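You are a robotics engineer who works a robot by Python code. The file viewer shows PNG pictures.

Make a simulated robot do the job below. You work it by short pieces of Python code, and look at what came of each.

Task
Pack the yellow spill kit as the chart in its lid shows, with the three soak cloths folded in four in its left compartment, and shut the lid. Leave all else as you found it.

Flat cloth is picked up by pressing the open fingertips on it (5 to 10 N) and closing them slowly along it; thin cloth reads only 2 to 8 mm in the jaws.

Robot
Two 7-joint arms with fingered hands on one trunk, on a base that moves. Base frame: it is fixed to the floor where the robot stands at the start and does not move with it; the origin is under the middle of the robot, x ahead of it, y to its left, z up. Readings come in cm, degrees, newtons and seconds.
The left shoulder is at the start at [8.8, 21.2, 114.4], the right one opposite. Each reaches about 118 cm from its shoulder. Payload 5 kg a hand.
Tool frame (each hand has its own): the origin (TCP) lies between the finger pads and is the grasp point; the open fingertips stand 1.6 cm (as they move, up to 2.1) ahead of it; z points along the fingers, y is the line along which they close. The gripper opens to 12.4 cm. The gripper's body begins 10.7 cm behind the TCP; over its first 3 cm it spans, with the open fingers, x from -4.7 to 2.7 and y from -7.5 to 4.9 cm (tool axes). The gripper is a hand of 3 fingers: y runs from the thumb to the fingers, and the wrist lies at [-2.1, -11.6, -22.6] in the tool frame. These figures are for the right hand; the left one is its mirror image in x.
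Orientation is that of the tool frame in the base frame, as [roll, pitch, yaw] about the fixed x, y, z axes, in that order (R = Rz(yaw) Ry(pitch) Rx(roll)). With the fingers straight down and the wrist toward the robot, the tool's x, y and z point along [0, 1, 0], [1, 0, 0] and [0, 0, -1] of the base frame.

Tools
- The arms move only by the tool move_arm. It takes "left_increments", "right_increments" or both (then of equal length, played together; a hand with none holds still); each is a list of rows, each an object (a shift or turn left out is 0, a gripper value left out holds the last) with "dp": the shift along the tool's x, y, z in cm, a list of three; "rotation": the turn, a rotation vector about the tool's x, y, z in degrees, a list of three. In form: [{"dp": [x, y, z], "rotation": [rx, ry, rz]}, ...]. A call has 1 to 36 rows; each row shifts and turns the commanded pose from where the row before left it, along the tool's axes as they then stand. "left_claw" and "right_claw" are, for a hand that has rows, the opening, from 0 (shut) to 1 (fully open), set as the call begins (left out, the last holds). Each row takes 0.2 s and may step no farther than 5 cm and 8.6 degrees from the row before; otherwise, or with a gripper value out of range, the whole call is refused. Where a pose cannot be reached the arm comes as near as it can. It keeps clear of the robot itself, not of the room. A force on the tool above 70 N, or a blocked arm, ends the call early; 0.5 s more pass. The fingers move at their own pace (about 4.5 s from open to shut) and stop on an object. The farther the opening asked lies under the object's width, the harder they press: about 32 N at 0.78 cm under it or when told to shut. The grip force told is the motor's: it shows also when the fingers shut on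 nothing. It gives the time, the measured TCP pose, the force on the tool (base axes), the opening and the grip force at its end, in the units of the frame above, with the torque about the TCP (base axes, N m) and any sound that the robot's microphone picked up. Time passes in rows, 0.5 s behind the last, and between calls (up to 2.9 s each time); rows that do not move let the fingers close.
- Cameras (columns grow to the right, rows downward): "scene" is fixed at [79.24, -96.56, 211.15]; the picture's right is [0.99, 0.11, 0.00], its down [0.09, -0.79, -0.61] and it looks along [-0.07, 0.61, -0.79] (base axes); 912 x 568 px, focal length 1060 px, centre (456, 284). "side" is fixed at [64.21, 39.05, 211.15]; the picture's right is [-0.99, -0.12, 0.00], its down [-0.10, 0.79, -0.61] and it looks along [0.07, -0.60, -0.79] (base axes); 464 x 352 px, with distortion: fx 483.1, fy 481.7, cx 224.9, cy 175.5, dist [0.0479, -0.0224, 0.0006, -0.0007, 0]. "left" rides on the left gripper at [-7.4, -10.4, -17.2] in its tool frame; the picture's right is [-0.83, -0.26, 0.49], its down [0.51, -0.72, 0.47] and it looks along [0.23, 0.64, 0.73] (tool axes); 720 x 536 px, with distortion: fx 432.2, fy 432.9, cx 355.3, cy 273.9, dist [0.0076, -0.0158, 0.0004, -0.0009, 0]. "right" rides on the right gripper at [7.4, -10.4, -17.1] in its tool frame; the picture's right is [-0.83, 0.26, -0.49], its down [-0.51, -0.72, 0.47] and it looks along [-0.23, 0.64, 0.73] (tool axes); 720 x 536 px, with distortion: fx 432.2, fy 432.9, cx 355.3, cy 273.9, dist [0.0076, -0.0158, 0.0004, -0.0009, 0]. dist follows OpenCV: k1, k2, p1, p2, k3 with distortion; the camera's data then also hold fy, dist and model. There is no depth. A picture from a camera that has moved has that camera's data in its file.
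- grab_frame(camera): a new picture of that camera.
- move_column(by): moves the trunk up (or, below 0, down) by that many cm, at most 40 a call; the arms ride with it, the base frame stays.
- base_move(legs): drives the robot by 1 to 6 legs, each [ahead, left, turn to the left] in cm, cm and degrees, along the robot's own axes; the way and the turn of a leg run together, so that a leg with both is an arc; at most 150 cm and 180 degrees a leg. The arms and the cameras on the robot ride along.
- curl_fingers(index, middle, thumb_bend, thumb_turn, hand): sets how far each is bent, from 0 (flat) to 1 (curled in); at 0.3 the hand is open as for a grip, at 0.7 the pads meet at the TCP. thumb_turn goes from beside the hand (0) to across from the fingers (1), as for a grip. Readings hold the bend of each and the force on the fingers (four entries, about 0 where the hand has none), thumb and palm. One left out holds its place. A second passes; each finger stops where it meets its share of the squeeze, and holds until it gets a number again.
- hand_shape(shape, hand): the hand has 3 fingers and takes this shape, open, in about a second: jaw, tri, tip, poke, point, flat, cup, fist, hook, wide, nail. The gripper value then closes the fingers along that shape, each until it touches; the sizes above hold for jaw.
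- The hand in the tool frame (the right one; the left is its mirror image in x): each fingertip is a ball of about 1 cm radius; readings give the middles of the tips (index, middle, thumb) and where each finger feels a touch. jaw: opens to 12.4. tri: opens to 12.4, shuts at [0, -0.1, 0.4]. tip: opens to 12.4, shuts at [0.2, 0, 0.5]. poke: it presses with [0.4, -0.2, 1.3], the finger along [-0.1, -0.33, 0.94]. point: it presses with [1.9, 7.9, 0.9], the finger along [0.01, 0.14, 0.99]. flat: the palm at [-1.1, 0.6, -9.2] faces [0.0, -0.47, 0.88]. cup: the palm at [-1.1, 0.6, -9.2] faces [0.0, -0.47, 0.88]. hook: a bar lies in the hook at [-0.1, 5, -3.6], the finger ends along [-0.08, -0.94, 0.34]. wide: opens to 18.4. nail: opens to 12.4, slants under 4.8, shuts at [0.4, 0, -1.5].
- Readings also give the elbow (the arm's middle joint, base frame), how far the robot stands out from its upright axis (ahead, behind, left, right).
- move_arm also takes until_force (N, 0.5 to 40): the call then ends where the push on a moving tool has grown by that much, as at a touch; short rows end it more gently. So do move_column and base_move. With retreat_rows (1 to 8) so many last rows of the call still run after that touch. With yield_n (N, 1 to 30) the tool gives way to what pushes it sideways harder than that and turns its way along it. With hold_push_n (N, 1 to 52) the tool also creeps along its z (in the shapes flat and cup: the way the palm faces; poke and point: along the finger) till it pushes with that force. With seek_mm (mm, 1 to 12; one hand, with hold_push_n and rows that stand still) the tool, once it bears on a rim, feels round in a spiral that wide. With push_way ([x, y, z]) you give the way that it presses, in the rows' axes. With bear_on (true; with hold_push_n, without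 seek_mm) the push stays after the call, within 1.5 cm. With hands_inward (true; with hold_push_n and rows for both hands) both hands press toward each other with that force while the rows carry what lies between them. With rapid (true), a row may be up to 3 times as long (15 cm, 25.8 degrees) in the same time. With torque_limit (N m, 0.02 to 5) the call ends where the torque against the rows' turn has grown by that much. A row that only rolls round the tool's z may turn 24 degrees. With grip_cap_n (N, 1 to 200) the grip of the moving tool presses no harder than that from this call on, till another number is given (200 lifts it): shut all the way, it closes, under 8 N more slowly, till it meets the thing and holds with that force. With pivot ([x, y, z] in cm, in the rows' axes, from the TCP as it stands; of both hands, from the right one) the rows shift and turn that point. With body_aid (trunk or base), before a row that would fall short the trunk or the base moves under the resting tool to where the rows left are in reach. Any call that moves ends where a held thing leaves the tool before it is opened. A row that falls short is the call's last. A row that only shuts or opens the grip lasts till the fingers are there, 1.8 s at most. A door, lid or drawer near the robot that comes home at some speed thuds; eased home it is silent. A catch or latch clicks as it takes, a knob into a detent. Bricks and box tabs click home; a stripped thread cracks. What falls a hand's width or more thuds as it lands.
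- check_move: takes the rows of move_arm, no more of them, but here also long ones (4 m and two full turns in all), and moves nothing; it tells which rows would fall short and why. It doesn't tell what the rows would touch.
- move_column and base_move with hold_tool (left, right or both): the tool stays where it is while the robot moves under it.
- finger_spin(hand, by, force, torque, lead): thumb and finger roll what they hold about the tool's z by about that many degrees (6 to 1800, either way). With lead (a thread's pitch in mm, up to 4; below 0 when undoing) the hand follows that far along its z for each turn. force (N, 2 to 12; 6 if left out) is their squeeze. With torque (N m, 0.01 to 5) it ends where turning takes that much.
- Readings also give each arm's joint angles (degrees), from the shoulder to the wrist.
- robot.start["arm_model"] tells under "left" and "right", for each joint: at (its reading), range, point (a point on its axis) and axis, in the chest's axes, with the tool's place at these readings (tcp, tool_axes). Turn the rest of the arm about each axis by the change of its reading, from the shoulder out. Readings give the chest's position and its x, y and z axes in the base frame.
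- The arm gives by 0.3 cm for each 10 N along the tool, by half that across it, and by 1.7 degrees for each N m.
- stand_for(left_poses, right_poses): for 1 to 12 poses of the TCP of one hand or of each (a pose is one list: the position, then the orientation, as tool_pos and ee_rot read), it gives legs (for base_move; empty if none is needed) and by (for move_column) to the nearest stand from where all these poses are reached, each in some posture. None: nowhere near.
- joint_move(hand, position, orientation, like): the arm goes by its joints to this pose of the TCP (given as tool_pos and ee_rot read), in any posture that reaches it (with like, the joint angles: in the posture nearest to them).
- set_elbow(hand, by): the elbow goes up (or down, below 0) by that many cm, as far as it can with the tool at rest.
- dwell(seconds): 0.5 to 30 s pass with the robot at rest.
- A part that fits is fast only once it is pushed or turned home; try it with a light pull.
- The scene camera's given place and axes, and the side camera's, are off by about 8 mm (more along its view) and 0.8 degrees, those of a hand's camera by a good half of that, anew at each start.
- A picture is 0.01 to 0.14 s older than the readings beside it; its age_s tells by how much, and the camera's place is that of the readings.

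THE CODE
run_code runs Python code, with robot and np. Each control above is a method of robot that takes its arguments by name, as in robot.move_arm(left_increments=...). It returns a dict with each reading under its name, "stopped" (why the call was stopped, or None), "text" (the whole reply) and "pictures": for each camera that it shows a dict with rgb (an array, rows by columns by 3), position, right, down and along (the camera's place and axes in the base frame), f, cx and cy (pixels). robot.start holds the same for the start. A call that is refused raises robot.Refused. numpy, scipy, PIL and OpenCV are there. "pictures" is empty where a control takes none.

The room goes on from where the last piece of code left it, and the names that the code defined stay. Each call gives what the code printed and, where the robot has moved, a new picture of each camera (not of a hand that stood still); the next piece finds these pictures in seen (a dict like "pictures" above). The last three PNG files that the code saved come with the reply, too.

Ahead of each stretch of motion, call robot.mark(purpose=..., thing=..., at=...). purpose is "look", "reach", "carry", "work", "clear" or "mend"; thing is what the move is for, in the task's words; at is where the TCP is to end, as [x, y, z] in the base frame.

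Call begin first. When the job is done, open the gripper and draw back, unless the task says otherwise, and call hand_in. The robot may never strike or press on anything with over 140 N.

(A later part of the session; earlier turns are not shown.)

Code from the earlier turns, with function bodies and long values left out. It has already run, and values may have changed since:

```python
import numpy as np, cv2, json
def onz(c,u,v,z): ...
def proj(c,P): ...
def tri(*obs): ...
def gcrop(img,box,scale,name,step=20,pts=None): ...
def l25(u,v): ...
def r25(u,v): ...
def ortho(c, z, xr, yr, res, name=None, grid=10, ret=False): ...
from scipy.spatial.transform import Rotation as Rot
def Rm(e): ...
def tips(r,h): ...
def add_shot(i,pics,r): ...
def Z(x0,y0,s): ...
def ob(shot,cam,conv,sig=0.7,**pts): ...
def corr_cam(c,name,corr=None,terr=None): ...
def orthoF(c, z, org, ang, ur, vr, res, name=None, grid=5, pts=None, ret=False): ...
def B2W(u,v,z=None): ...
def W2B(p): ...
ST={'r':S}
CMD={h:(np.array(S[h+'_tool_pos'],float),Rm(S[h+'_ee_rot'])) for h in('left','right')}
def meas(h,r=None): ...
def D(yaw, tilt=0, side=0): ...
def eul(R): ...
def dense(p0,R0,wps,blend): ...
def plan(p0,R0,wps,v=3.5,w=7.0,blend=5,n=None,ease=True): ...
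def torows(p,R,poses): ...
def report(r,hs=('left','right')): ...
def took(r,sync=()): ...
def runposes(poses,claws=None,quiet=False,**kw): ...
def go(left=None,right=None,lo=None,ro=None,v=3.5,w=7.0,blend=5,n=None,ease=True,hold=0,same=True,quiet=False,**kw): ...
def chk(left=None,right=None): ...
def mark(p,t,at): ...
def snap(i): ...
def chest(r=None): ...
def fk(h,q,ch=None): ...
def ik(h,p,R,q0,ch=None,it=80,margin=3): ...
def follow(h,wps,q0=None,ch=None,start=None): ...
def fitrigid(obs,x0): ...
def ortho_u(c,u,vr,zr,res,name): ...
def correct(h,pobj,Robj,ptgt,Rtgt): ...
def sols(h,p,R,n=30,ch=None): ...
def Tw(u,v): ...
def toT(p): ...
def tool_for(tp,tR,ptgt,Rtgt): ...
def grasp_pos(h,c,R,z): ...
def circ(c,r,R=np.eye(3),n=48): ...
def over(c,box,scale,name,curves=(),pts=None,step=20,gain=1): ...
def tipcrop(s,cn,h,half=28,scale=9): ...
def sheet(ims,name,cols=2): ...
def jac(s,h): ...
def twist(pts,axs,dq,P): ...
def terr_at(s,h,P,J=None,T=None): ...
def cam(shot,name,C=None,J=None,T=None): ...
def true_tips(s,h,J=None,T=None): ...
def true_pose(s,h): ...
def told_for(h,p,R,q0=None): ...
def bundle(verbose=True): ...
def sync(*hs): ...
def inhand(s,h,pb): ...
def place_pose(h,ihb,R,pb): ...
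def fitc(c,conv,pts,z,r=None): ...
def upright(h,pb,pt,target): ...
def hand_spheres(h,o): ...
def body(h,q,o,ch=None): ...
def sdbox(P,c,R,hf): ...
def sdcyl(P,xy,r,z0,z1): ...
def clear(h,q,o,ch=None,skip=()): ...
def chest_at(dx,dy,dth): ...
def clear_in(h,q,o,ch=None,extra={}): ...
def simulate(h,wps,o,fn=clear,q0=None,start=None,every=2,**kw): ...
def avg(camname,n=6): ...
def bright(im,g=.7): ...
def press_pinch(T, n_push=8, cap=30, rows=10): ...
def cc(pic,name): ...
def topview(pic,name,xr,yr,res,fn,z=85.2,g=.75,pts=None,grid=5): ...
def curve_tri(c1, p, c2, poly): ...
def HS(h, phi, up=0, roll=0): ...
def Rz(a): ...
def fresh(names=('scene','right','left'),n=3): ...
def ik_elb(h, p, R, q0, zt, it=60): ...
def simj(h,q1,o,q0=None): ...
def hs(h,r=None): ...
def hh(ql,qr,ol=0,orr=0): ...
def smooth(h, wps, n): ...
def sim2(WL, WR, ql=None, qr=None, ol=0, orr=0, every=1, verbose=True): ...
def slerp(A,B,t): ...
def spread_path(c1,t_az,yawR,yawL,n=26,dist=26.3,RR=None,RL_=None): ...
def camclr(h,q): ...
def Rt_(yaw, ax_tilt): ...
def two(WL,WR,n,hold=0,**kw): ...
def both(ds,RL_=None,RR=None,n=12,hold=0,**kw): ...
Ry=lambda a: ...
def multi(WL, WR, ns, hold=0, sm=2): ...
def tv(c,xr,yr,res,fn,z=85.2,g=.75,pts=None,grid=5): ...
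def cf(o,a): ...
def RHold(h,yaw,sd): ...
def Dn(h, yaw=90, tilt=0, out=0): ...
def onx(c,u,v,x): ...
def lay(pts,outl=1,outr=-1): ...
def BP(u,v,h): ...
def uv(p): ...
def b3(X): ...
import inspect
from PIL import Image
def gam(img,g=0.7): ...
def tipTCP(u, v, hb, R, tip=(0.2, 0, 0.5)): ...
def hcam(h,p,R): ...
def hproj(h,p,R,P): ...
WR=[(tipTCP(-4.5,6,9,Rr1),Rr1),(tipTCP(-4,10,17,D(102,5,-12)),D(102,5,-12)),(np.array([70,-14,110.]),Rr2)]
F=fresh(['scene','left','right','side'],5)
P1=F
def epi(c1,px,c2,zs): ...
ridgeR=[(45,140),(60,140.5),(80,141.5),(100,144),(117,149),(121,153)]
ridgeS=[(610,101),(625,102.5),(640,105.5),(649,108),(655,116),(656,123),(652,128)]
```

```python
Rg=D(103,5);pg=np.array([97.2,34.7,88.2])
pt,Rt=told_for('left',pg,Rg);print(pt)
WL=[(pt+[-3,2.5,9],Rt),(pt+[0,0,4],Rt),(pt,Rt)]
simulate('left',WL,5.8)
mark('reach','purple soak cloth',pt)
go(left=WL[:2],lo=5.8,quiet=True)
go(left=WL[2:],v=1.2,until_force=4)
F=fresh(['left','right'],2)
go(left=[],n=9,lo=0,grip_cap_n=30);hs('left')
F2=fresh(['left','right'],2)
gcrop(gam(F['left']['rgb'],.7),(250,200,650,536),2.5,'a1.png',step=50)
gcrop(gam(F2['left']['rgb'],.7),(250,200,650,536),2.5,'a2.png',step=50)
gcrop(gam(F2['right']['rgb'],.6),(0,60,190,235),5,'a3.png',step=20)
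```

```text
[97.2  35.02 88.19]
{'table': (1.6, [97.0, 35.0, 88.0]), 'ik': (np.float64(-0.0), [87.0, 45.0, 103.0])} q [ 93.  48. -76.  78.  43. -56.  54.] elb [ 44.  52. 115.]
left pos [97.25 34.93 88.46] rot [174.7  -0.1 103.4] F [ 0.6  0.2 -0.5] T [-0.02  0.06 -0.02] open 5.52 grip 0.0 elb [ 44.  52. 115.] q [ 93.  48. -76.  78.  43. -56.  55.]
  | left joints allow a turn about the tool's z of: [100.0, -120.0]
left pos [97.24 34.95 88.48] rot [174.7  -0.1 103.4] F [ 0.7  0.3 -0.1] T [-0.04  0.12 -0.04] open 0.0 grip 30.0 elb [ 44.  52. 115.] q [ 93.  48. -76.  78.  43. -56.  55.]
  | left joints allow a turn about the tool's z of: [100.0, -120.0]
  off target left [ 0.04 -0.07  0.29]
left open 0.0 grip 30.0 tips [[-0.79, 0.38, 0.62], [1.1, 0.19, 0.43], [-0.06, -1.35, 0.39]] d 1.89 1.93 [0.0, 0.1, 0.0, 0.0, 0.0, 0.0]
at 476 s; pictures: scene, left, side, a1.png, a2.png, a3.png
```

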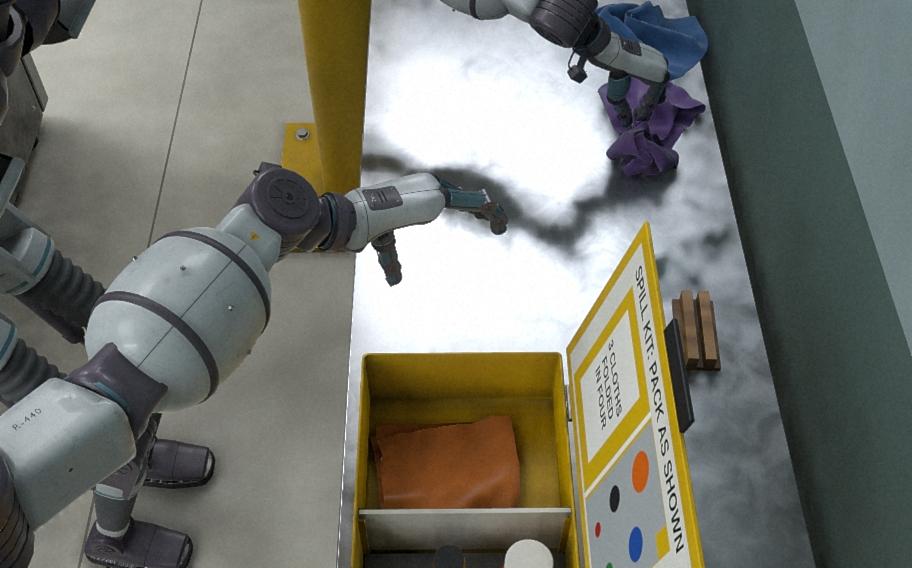

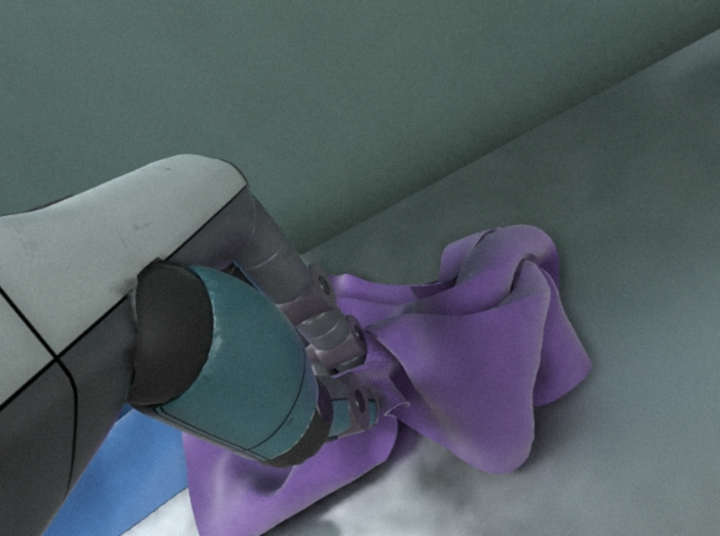

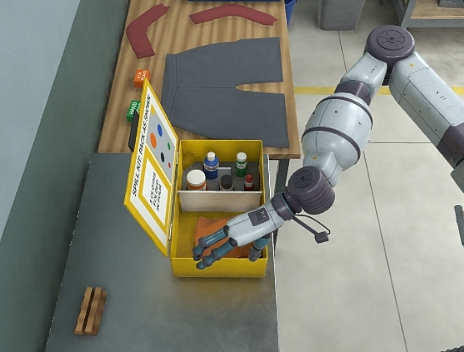

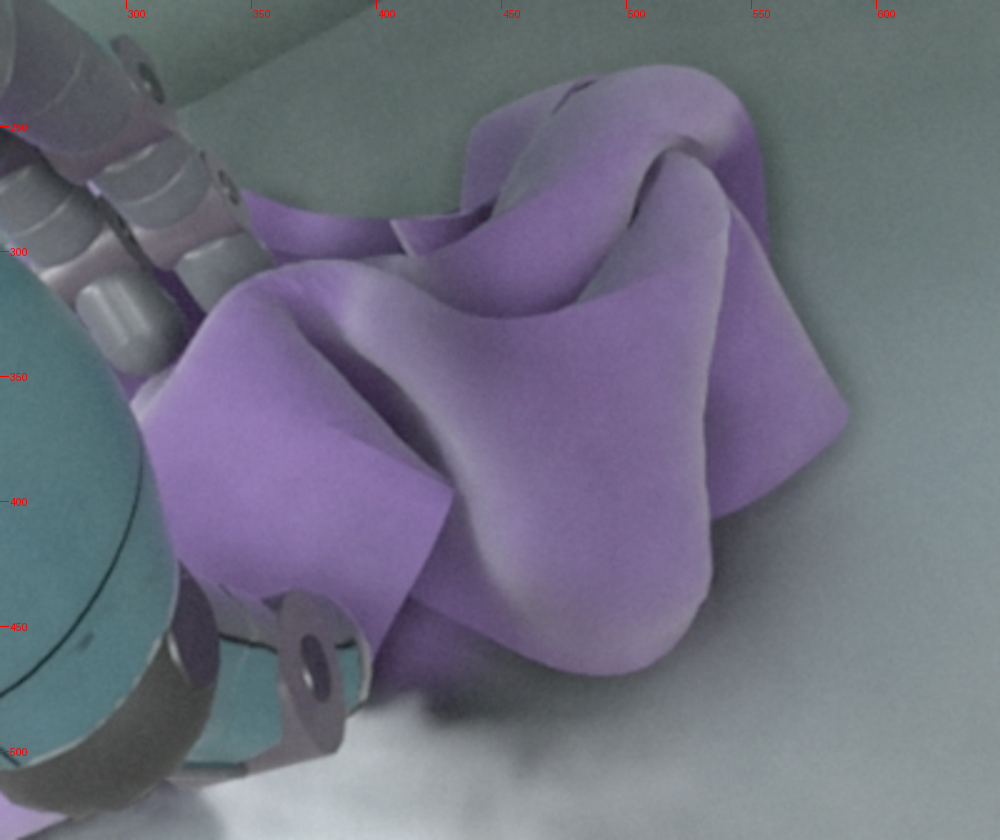

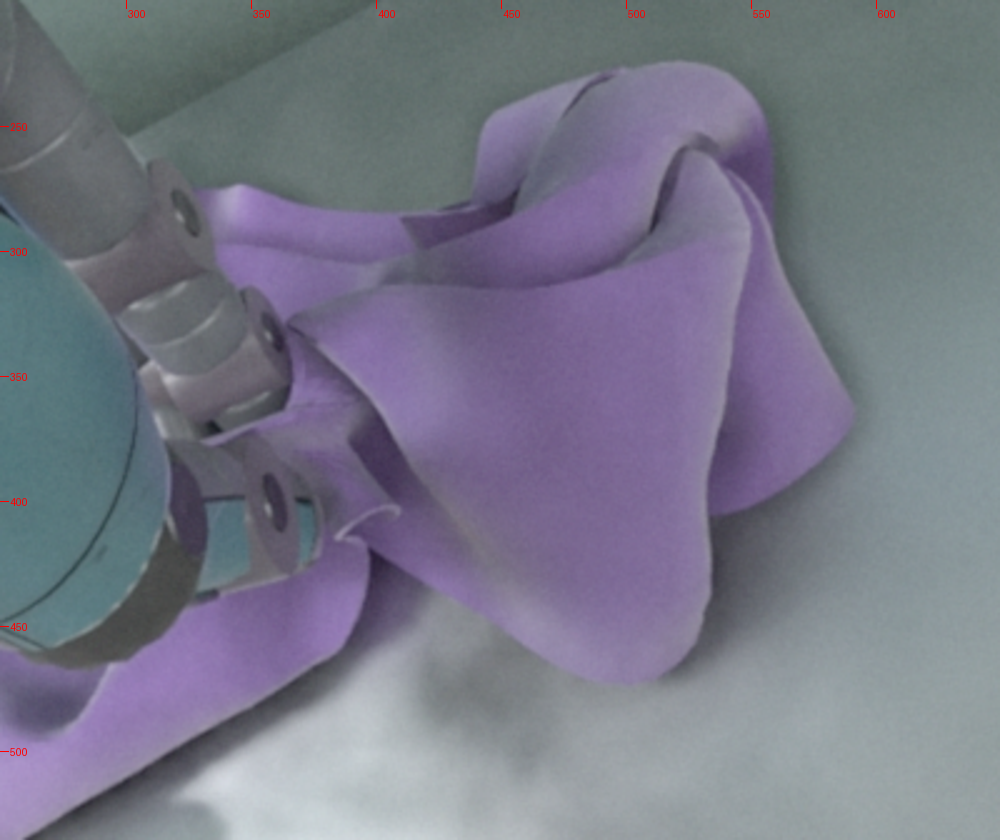

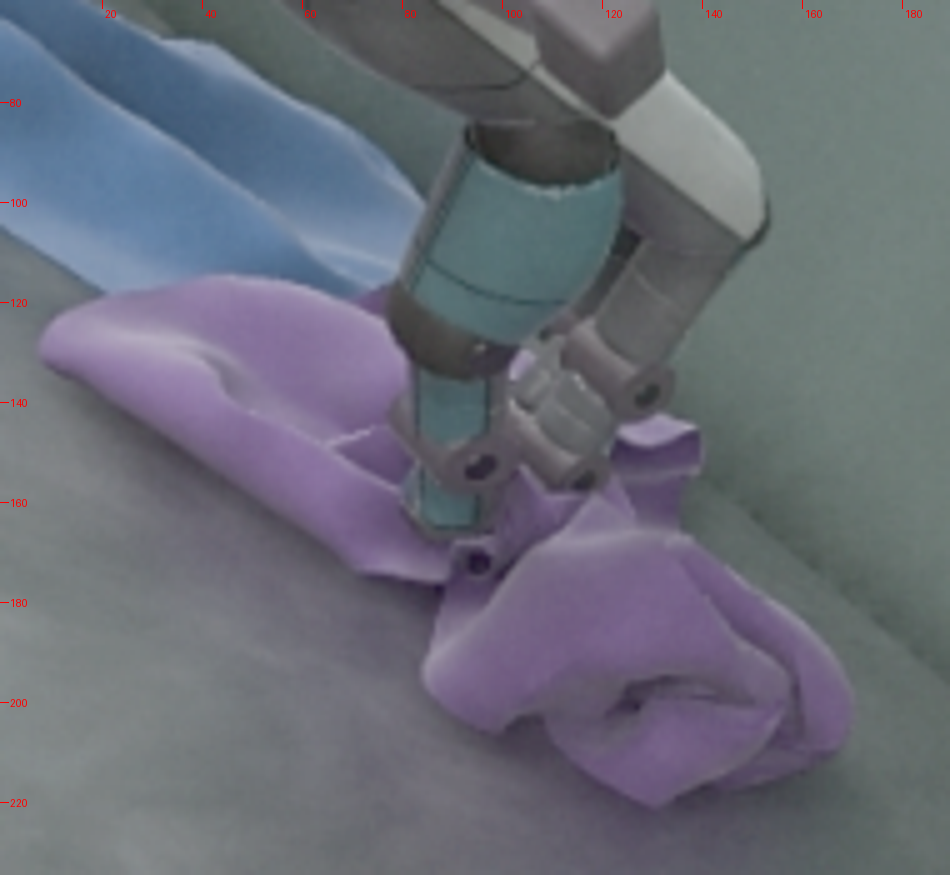

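```python
WL=[(np.array([96,33,100.]),D(100,8)),(np.array([90,26,120.]),D(90,18)),(np.array([83,18,137.]),D(80,28))]
simulate('left',WL,0)
mark('carry','purple soak cloth',WL[-1][0])
go(left=WL,v=2.8,hold=3);hs('left')
def shots(n=3):
    F=fresh(['scene','left','right','side'],n);return F
F=shots()
gcrop(gam(F['scene']['rgb'],.6),(440,0,640,260),4,'a1.png',step=20)
gcrop(gam(F['right']['rgb'],.7),(0,0,400,400),2.5,'a2.png',step=50)
```

```text
{'table': (2.9, [97.0, 35.0, 89.0]), 'ik': (np.float64(-0.0), [97.0, 35.0, 89.0])} q [118.  55. -62. 112.  56. -72.  47.] elb [ 41.  56. 130.]
left pos [ 82.8   17.83 137.11] rot [151.7   0.1  80. ] F [-0.1  0.3 -1.1] T [-0.06 -0.06 -0.03] open 0.0 grip 29.6 elb [ 41.  56. 130.] q [118.  55. -62. 112.  56. -72.  48.]
  | left joints allow a turn about the tool's z of: [210.0, -130.0]
left open 0.0 grip 29.6 tips [[-0.79, 0.38, 0.62], [1.1, 0.19, 0.43], [-0.06, -1.35, 0.39]] d 1.89 1.93 [0.0, 0.0, 0.0, 0.0, 0.0, 0.0]
at 483 s; pictures: scene, left, side, a1.png, a2.png
```

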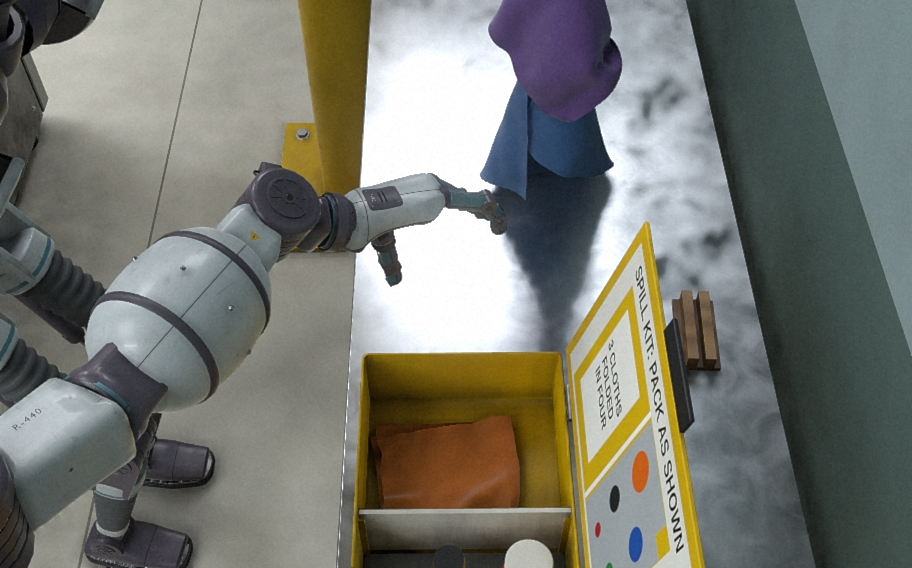

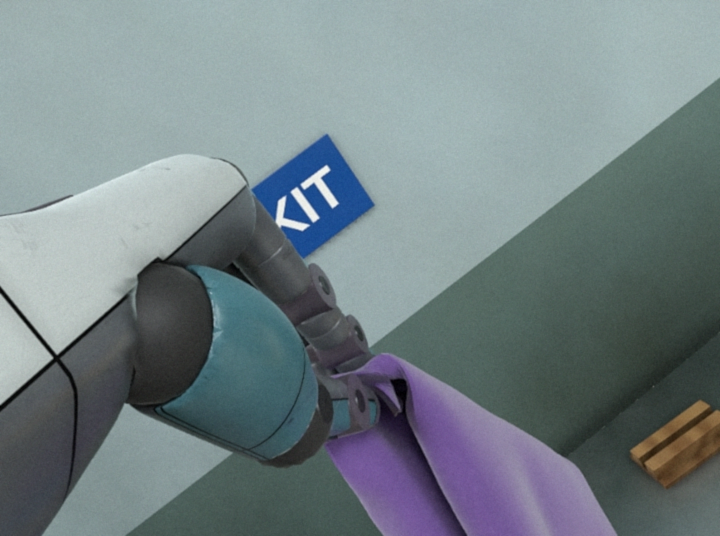

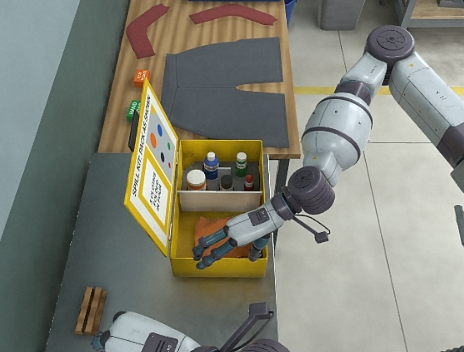

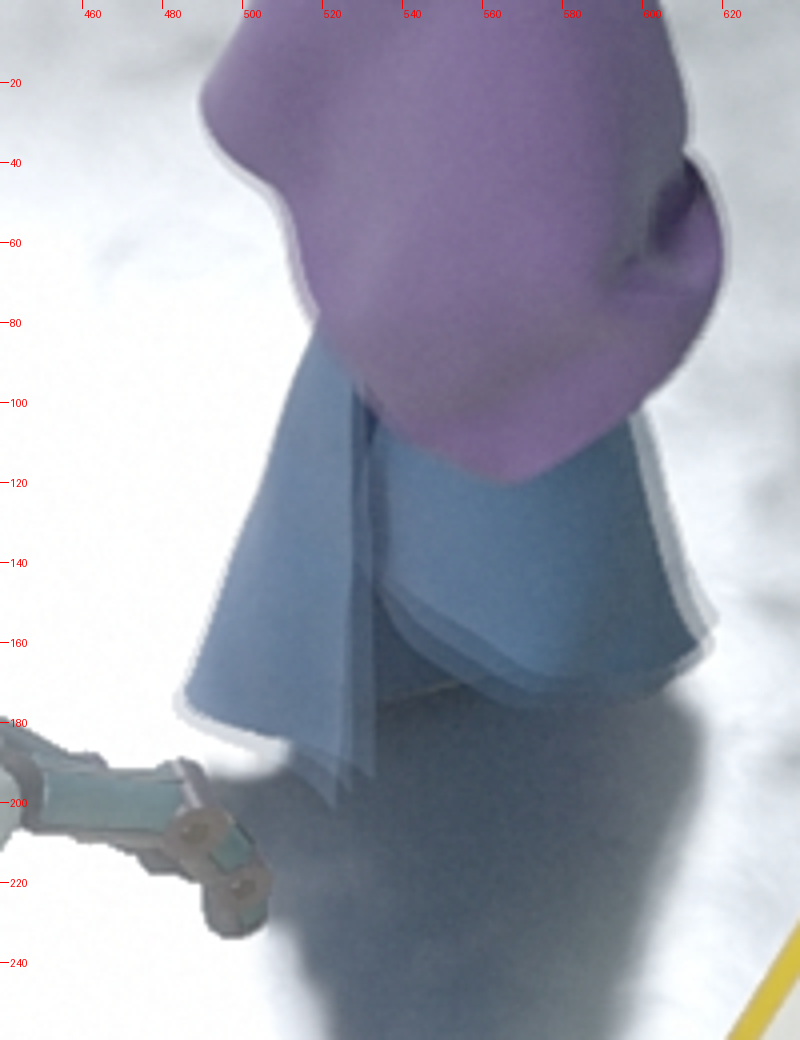

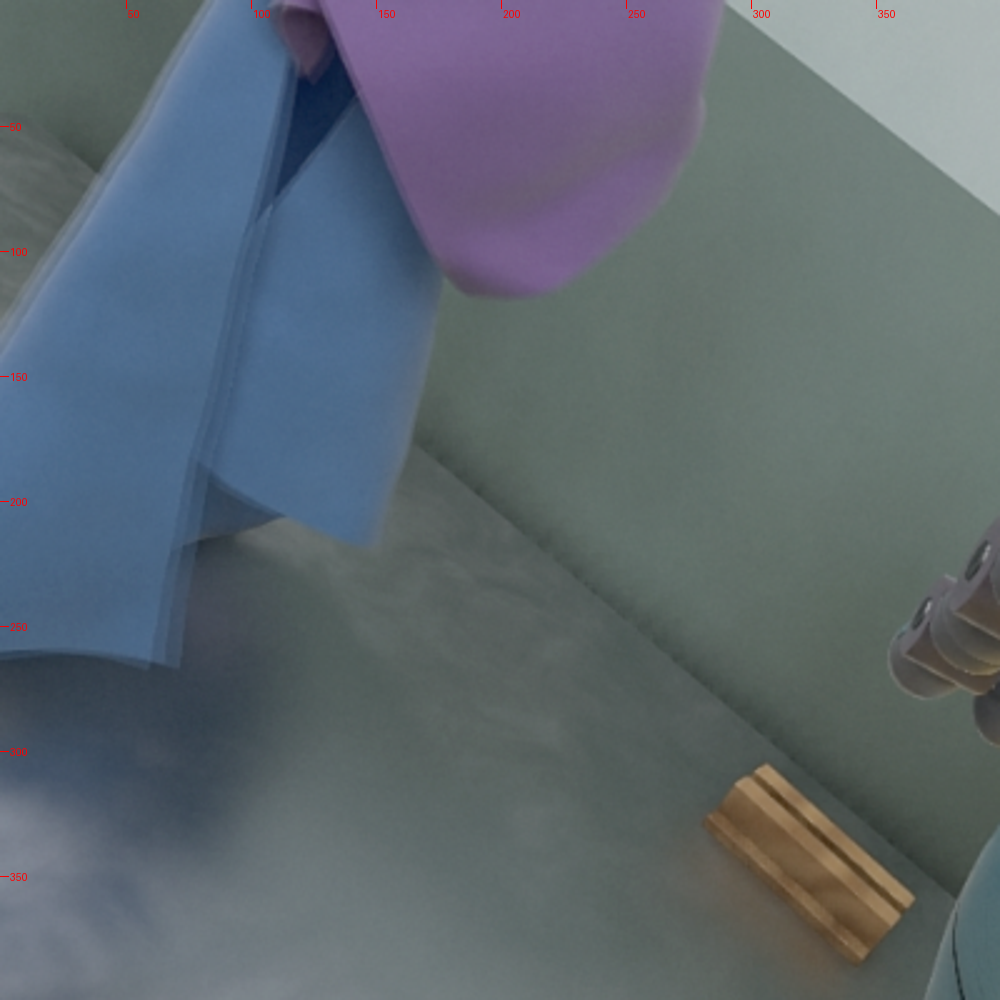

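```python
F=shots(3);P2=F
Image.fromarray(gam(F['right']['rgb'],.7)).resize((1080,804),Image.BICUBIC).save('a1.png')
gcrop(gam(F['scene']['rgb'],.6),(440,0,680,260),4,'a2.png',step=20)
gcrop(gam(F['left']['rgb'],.7),(280,300,680,536),3,'a3.png',step=50)
r=ST['r'];print(r['left_force'] if 'left_force' in r else [k for k in r if 'force' in k])
for z in (137,130,120,110,100,90): print(z,np.round(proj(F['scene'],np.array([83,18,z])),0),np.round(proj(F['right'],np.array([83,18,z])),0),np.round(proj(F['side'],np.array([83,18,z])),0))
```

```text
['left_ft_force', 'left_mean force', 'left_finger_force', 'left_finger forces', 'right_ft_force', 'right_mean force', 'right_finger_force', 'right_finger forces']
137 [[573. -90.]] [[ 309. -314.]] [[117. 353.]]
130 [[568. -41.]] [[ 255. -206.]] [[124. 367.]]
120 [[562.  23.]] [[193. -62.]] [[134. 384.]]
110 [[556.  80.]] [[145.  57.]] [[141. 398.]]
100 [[551. 131.]] [[106. 154.]] [[148. 409.]]
90 [[546. 177.]] [[ 74. 234.]] [[154. 419.]]
at 484 s; pictures: a1.png, a2.png, a3.png
```

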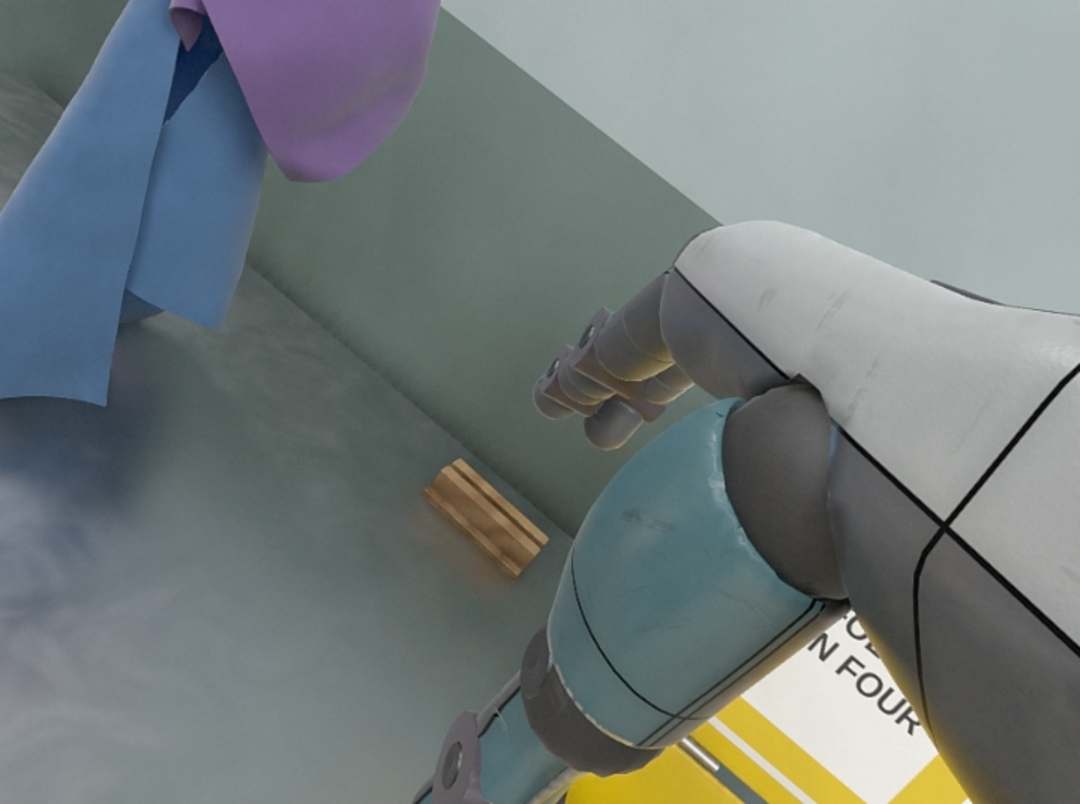

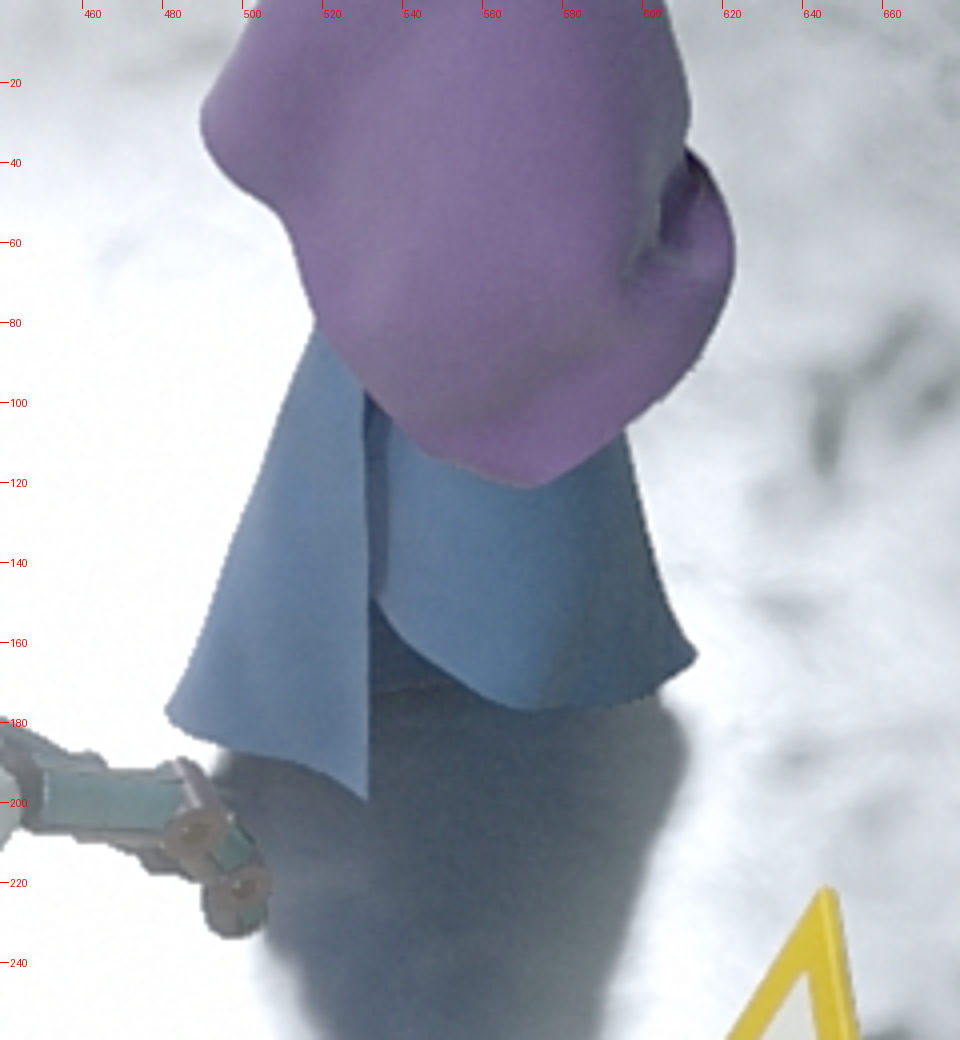

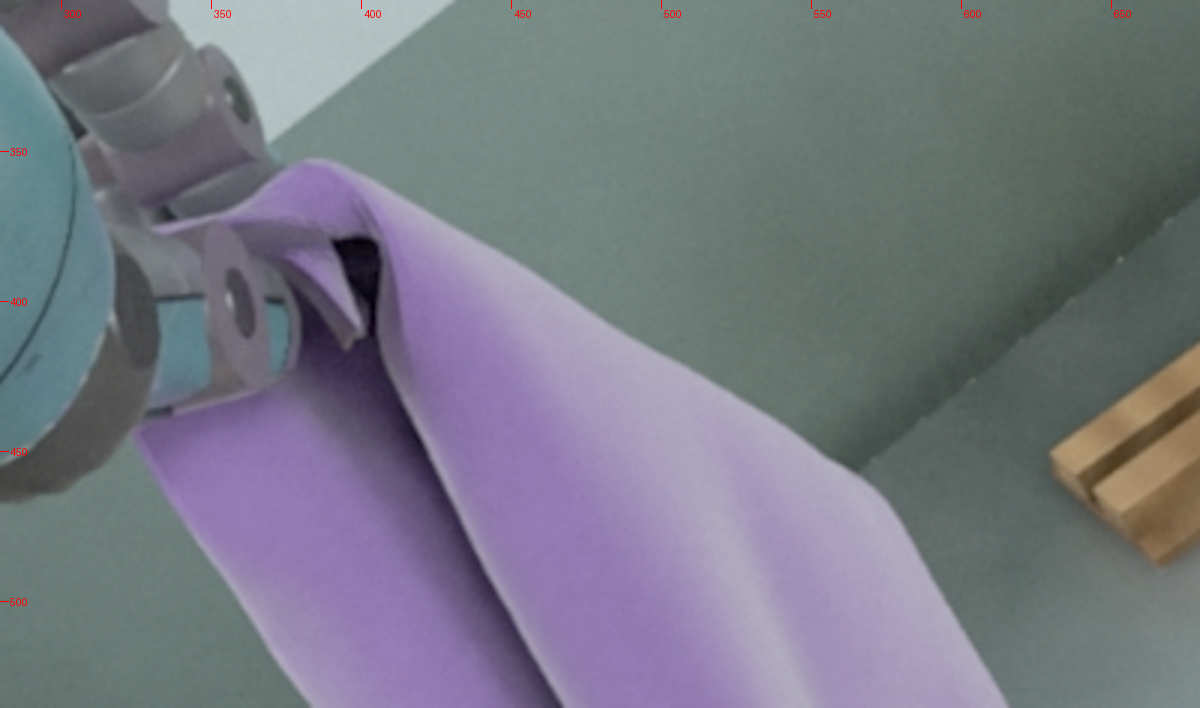

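```python
S=P2['scene'];Rc=P2['right']
print('cornerA',tri((S,531,199.5),(Rc,70.5,270)))
print('B',tri((S,613,163),(Rc,147,218)))
edgeS=[(531,199),(520,193),(505,187.5),(490,183),(481,177)]
for px in [(50,266),(25,264.5),(2,265)]: print(px,curve_tri(Rc,px,S,edgeS))
vS=[(531,199),(531,150),(530.5,100)]
for px in [(78,220),(92,150),(109,85)]: print(px,curve_tri(Rc,px,S,vS))
lowS=[(533,149),(545,161),(560,173),(575,177),(600,174),(613,163)]
for px in [(84,193),(110,207),(130,214),(147,218)]: print(px,curve_tri(Rc,px,S,lowS))
print(tri((S,568,121),(Rc,205,121)))
print(ST['r']['left_mean force'],ST['r']['left_ft_force'])
```

```text
cornerA (array([80.91, 14.51, 88.51]), [0.01, 0.01])
B (array([93.27, 19.98, 90.79]), [0.99, 0.99])
(50, 266) (array([79.48, 15.5 , 88.51]), 0.01)
(25, 264.5) (array([77.8 , 16.47, 88.24]), 0.01)
(2, 265) (array([76.69, 17.73, 87.34]), 0.0)
(78, 220) (array([80.52, 15.51, 94.13]), 0.02)
(92, 150) (array([ 80.03,  16.45, 101.37]), 0.06)
(109, 85) (array([ 79.59,  16.56, 107.32]), 0.1)
(84, 193) (array([81.35, 16.91, 96.2 ]), 0.02)
(110, 207) (array([83.22, 15.36, 95.64]), 0.01)
(130, 214) (array([84.5 , 14.04, 95.71]), 0.01)
(147, 218) (array([86.33, 13.56, 95.44]), 0.0)
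(array([ 85.02,  11.42, 108.45]), [0.04, 0.04])
[0.03, 0.39, -0.91] [-0.1, 0.3, -1.1]
at 484 s; pictures: none, as the robot has not moved
```

```python
pl,Rl=CMD['left']
def turn_pred(P,p0,p1,ang): return np.array(p1)+Rot.from_euler('z',ang,degrees=True).apply(np.array(P,float)-p0)
for ang,p1 in [(-55,[85,16,145]),(-65,[85,16,145])]:
    p1=np.array(p1,float);R1=Rot.from_euler('z',ang,degrees=True).as_matrix()@Rl
    c=turn_pred([80.91,14.51,88.51],pl,p1,ang);e=turn_pred([77.8,16.47,88.24],pl,p1,ang);az=np.degrees(np.arctan2(*(e-c)[[1,0]]))
    Rh=HS('right',az,-20);g=c+3*(e-c)/np.linalg.norm(e-c)+[0,0,3]
    pre=g-Rh[:,2]*11
    print(ang,c.round(1),az,pre.round(1))
    A,B=two([(p1,R1)],[(pre,Rh)],20)
    ql,qr=sim2(A,B,ol=0,orr=5,every=5)
    simulate('right',[(g,Rh)],4.5,q0=qr,start=(pre,Rh));print(camclr('right',qr) if 'camclr' in globals() else '')
```

```text
-55 [80.9 15.7 96.5] 92.77984123109708 [ 81.3   8.4 103.1]
0 L [ 83.  18. 137.] [118.  55. -62. 112.  57. -71.  46.] [ 41.  56. 131.] R [ 70. -14. 110.] [ 127.   63. -106.  135.   32.  -47.   74.] [ 35. -64. 131.] hh 34.7
5 L [ 83.  18. 139.] [118.  55. -61. 108.  67. -65.  34.] [ 41.  57. 130.] R [ 72. -10. 109.] [ 122.   60. -103.  130.   34.  -41.   83.] [ 38. -63. 130.] hh 33.5
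10 L [ 84.  17. 142.] [117.  53. -56.  96.  92. -61.   3.] [ 43.  55. 130.] R [ 77.  -1. 106.] [110.  51. -97. 117.  36. -27. 100.] [ 44. -58. 124.] hh 33.2
15 L [ 85.  16. 144.] [117.  46. -51.  82. 110. -69. -20.] [ 46.  52. 130.] R [ 80.   6. 104.] [ 98.  43. -88. 106.  36. -17. 113.] [ 47. -53. 116.] hh 34.3
19 L [ 85.  16. 145.] [117.  44. -50.  77. 113. -73. -26.] [ 48.  50. 131.] R [ 81.   8. 103.] [ 94.  40. -85. 103.  36. -14. 116.] [ 47. -51. 114.] hh 34.7
{'Rbox': (7.3, 19), 'ikL': (-0.0, 0), 'ikR': (-0.0, 0)}
{'box': (2.2, [81.0, 19.0, 99.0]), 'ik': (np.float64(-0.0), [81.0, 11.0, 102.0])} q [ 86.  29. -79.  98.  27. -20. 117.] elb [ 50. -43. 107.]
9.3
-65 [81.  16.4 96.5] 82.77984123109697 [ 80.    9.1 103.1]
0 L [ 83.  18. 137.] [118.  55. -62. 112.  57. -71.  46.] [ 41.  56. 131.] R [ 70. -14. 110.] [ 127.   63. -106.  135.   32.  -48.   74.] [ 35. -64. 131.] hh 34.7
5 L [ 83.  18. 139.] [118.  56. -60. 107.  69. -63.  31.] [ 41.  57. 130.] R [ 72.  -9. 109.] [ 121.   60. -103.  131.   31.  -44.   86.] [ 38. -63. 129.] hh 33.6
10 L [ 84.  17. 142.] [116.  52. -55.  92.  99. -62.  -5.] [ 43.  55. 130.] R [ 76.  -1. 106.] [106.  51. -93. 121.  25. -36. 111.] [ 43. -58. 122.] hh 33.4
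15 L [ 85.  16. 144.] [117.  43. -50.  75. 116. -75. -30.] [ 48.  50. 131.] R [ 79.   7. 104.] [ 91.  42. -82. 113.  17. -30. 130.] [ 46. -53. 112.] hh 34.4
19 L [ 85.  16. 145.] [118.  40. -49.  70. 120. -81. -36.] [ 49.  48. 131.] R [ 80.   9. 103.] [ 87.  39. -78. 110.  15. -29. 134.] [ 46. -51. 109.] hh 34.7
{'Rbox': (6.0, 19), 'ikL': (-0.0, 0), 'ikR': (-0.0, 0)}
{'box': (2.0, [81.0, 19.0, 99.0]), 'ik': (np.float64(-0.0), [80.0, 12.0, 102.0])} q [ 83.  27. -78. 101.   8. -32. 135.] elb [ 49. -42. 105.]
9.9
at 484 s; pictures: none, as the robot has not moved
```

```python
ang=-50;p1=np.array([85,14,150.]);R1=Rot.from_euler('z',ang,degrees=True).as_matrix()@Rl
c=turn_pred([80.91,14.51,88.51],pl,p1,ang);e=turn_pred([77.8,16.47,88.24],pl,p1,ang);az=np.degrees(np.arctan2(*(e-c)[[1,0]]))
Rh=HS('right',az,-20);g=c+3*(e-c)/np.linalg.norm(e-c)+[0,0,3];pre=g-Rh[:,2]*12
A,B=two([(p1,R1)],[(pre,Rh)],20,hold=6)
ql,qr=sim2(A,B,ol=0,orr=5,every=30)
simulate('right',[(g,Rh)],4.5,q0=qr,start=(pre,Rh))
mark('mend','blue soak cloth',pre)
runposes({'left':A,'right':B},{'right':4.5/12.4})
F=shots(1)
```

```text
0 L [ 83.  18. 137.] [118.  55. -62. 112.  57. -72.  46.] [ 41.  56. 131.] R [ 70. -14. 110.] [ 127.   63. -106.  135.   32.  -47.   74.] [ 35. -64. 131.] hh 34.7
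25 L [ 85.  14. 150.] [122.  41. -51.  77. 108. -73. -18.] [ 48.  49. 134.] R [ 82.   5. 108.] [ 114.   42. -105.  101.   69.   -1.   96.] [ 49. -53. 126.] hh 34.9
{'ikL': (-0.0, 0), 'ikR': (-0.0, 0)}
{'ik': (np.float64(-0.0), [82.0, 8.0, 107.0])} q [ 92.  32. -81.  99.  50. -17. 100.] elb [ 51. -46. 111.]
left pos [ 84.69  13.84 150.18] rot [151.8  -0.3  30.2] F [-0.1  0.5 -1. ] T [-0.1  -0.01 -0.02] open 0.0 grip 29.8 elb [ 48.  49. 134.] q [122.  42. -51.  78. 108. -72. -18.]
right pos [ 82.21   5.21 108.21] rot [180.  -69.7  97.9] F [-1.9 -1.2 -0.1] T [ 0.05 -0.06 -0.25] open 4.51 grip 0.1 elb [ 49. -53. 126.] q [ 115.   42. -107.  101.   71.   -0.   94.]
  | left joints allow a turn about the tool's z of: [70.0, -190.0] | right joints allow a turn about the tool's z of: [170.0, -360.0]
  off target left [-0.31 -0.16  0.18]
at 489 s; pictures: scene, right, left, side
```

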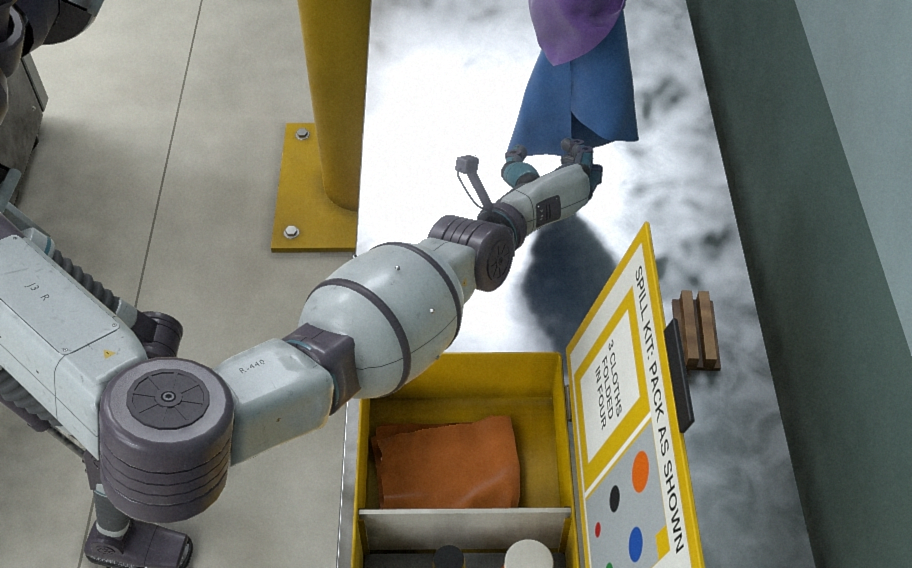

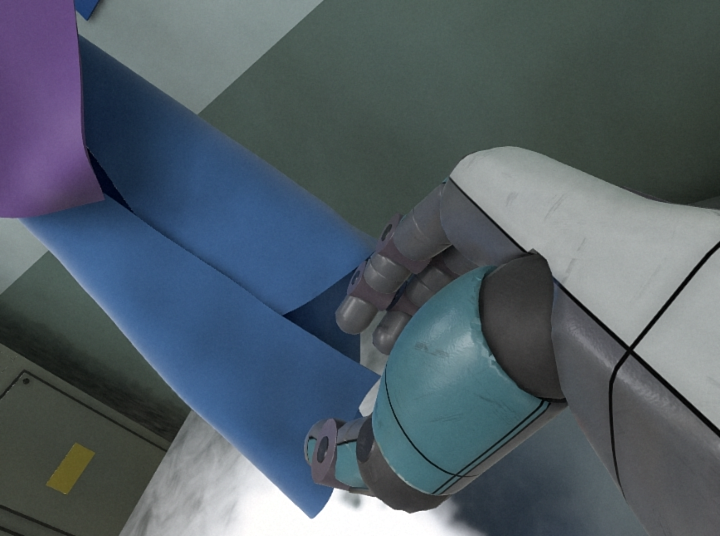

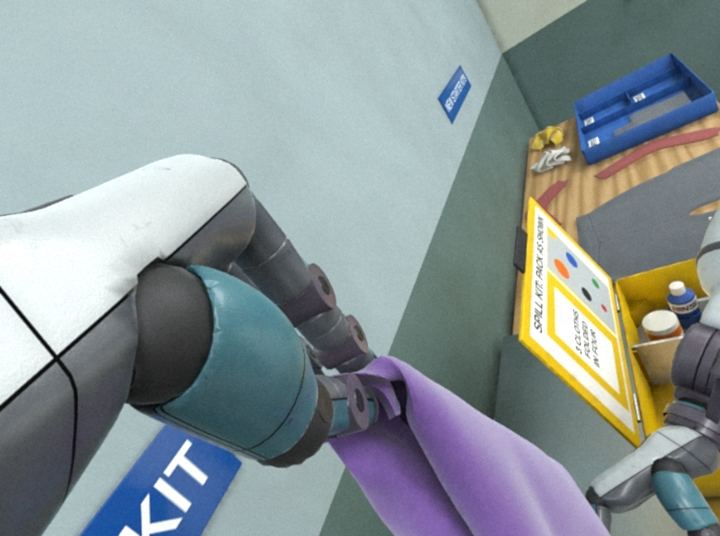

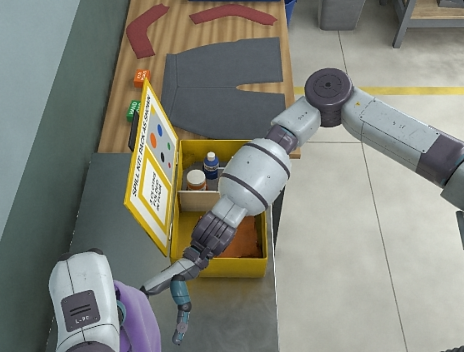

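```python
F=shots(2);P3=F
gcrop(gam(F['scene']['rgb'],.6),(490,20,660,190),6,'a1.png',step=10)
gcrop(gam(F['right']['rgb'],.7),(0,0,450,536),2,'a2.png',step=25)
```

```text
at 489 s; pictures: a1.png, a2.png
```

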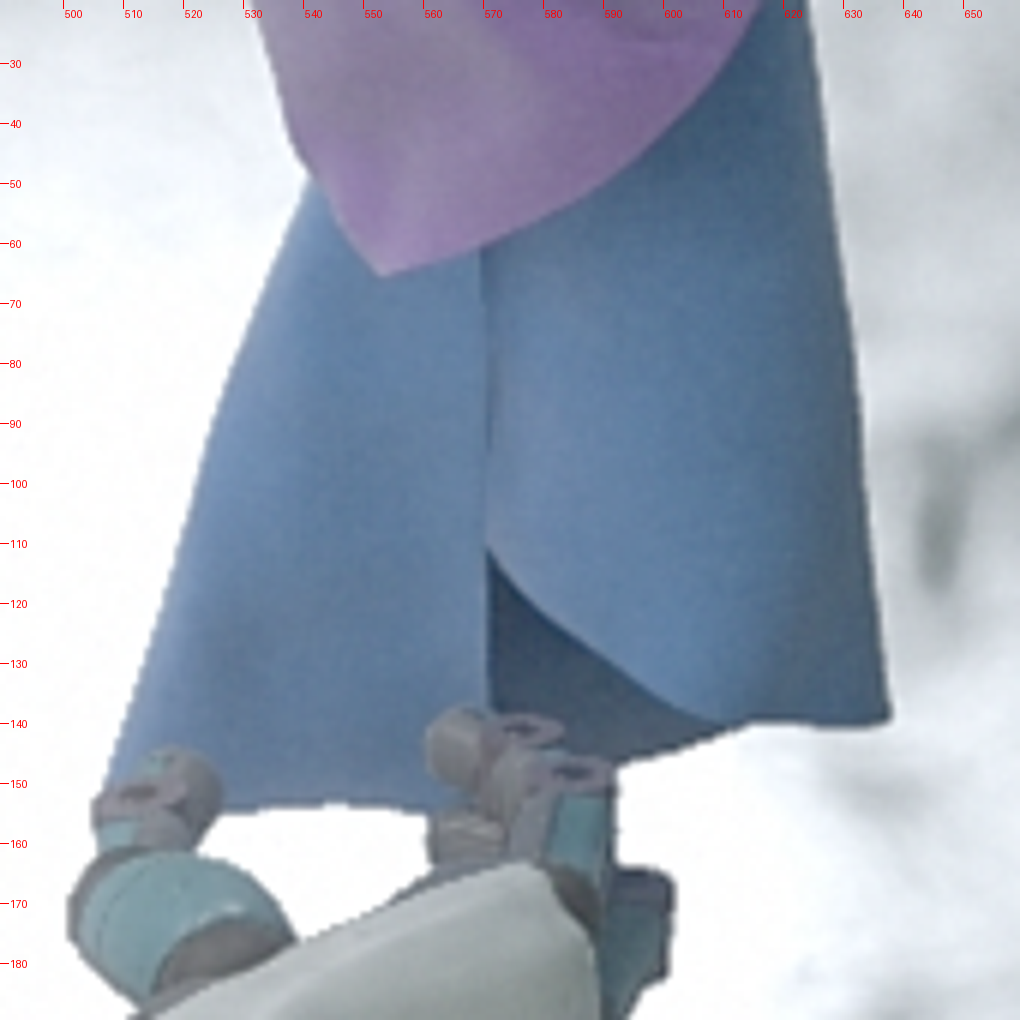

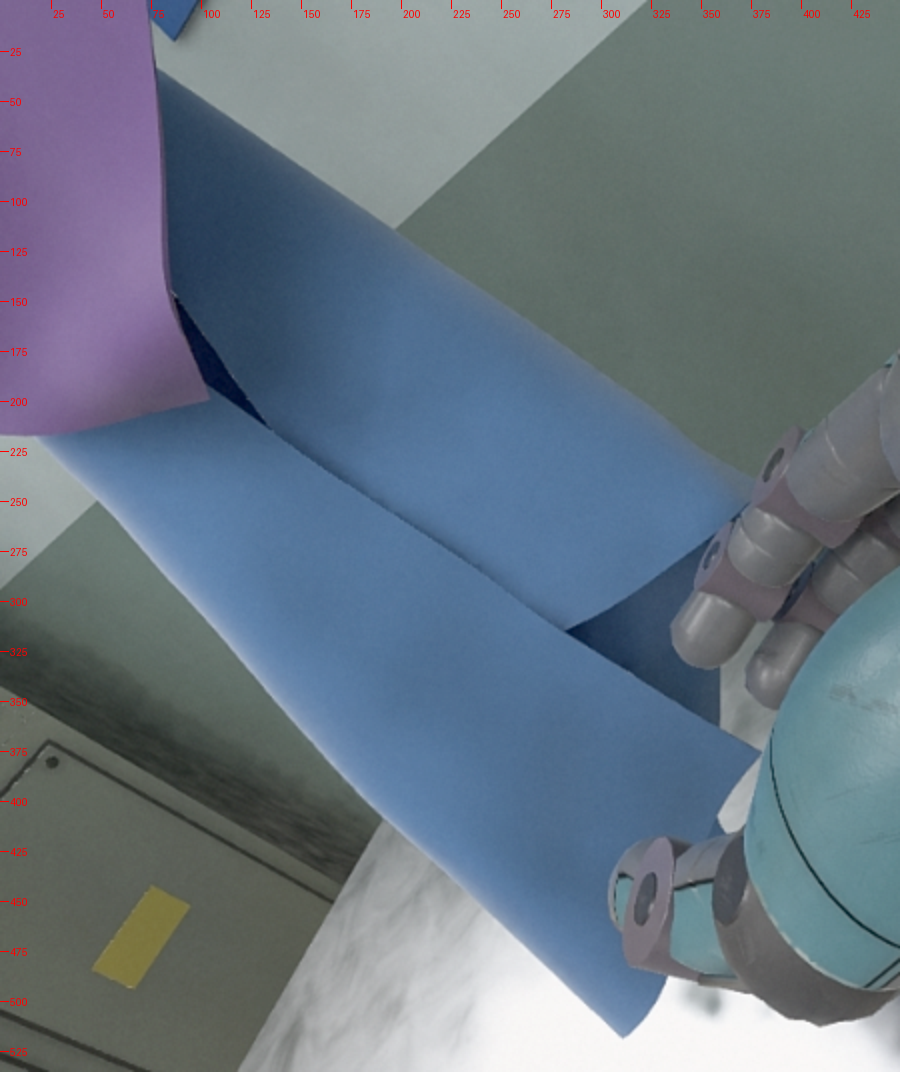

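```python
S=P3['scene'];Rc=P3['right']
vS=[(571.5,165),(571,135),(570.5,110),(570,60)]
for px in [(380,375),(330,344),(283,315),(210,263),(135,214)]: print('v',px,curve_tri(Rc,px,S,vS))
eS=[(572,159),(560,155),(545,153.5),(526,155),(505,157)]
for px in [(380,375),(368,390),(359,408),(333,488),(311,518)]: print('b',px,curve_tri(Rc,px,S,eS))
lS=[(570.5,110),(580,122),(600,135),(612,140),(638,139)]
for px in [(283,315),(320,292),(355,267)]: print('l',px,curve_tri(Rc,px,S,lS))
print('purple',tri((S,553,65.5),(Rc,104,199)))
pS=[(553,65.5),(570,60),(590,50),(605,37),(615,22)]
for px in [(90,170),(82,130),(80,70)]: print('p1',px,curve_tri(Rc,px,S,pS))
pS2=[(553,65.5),(543,52),(537,40),(532,20)]
for px in [(70,208),(30,216),(0,217)]: print('p2',px,curve_tri(Rc,px,S,pS2))
print(tips(ST['r'],'right').round(1))
```

```text
v (380, 375) (array([ 86.12,  11.19, 101.37]), 0.01)
v (330, 344) (array([ 85.64,  11.86, 105.87]), 0.04)
v (283, 315) (array([ 85.23,  12.25, 109.59]), 0.02)
v (210, 263) (array([ 84.74,  12.48, 114.94]), 0.04)
v (135, 214) (array([ 84.13,  11.83, 119.16]), 0.27)
b (380, 375) (array([ 86.12,  11.2 , 101.38]), 0.0)
b (368, 390) (array([ 84.7 ,  11.26, 101.85]), 0.01)
b (359, 408) (array([ 83.24,  11.08, 102.17]), 0.0)
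b (333, 488) (array([ 76.91,   3.38, 108.91]), 0.07)
b (311, 518) (array([ 76.44,   7.63, 105.04]), 0.48)
l (283, 315) (array([ 85.3 ,  12.44, 109.52]), 0.0)
l (320, 292) (array([ 86.9 ,  10.24, 109.32]), 0.03)
l (355, 267) (array([ 89.3 ,   9.14, 108.58]), 0.01)
purple (array([ 82.09,   8.59, 120.64]), [0.04, 0.04])
p1 (90, 170) (array([ 82.08,   7.44, 121.62]), 0.02)
p1 (82, 130) (array([ 82.58,   6.58, 122.61]), 0.01)
p1 (80, 70) (array([ 83.77,   5.85, 123.86]), 0.01)
p2 (70, 208) (array([ 81.27,   9.39, 121.21]), 0.02)
p2 (30, 216) (array([ 80.41,  10.31, 121.93]), 0.01)
p2 (0, 217) (array([ 79.89,  10.88, 122.58]), 0.0)
[[ 85.3   6.4 108.8]
 [ 85.4   5.6 106.6]
 [ 78.9   5.1 108.1]]
at 489 s; pictures: none, as the robot has not moved
```

```python
r=took(robot.dwell(seconds=2))
F=shots(2);P4=F
print(np.abs(F['right']['rgb'].astype(float)-P3['right']['rgb']).mean())
gcrop(gam(F['scene']['rgb'],.6),(490,0,660,190),5,'a1.png',step=10)
gcrop(gam(F['right']['rgb'],.7),(0,0,450,536),2,'a2.png',step=25)
gcrop(gam(F['side']['rgb'],.7),(60,240,220,352),6,'a3.png',step=20)
```

```text
7.045546572692095
at 491 s; pictures: scene, side, a1.png, a2.png, a3.png
```

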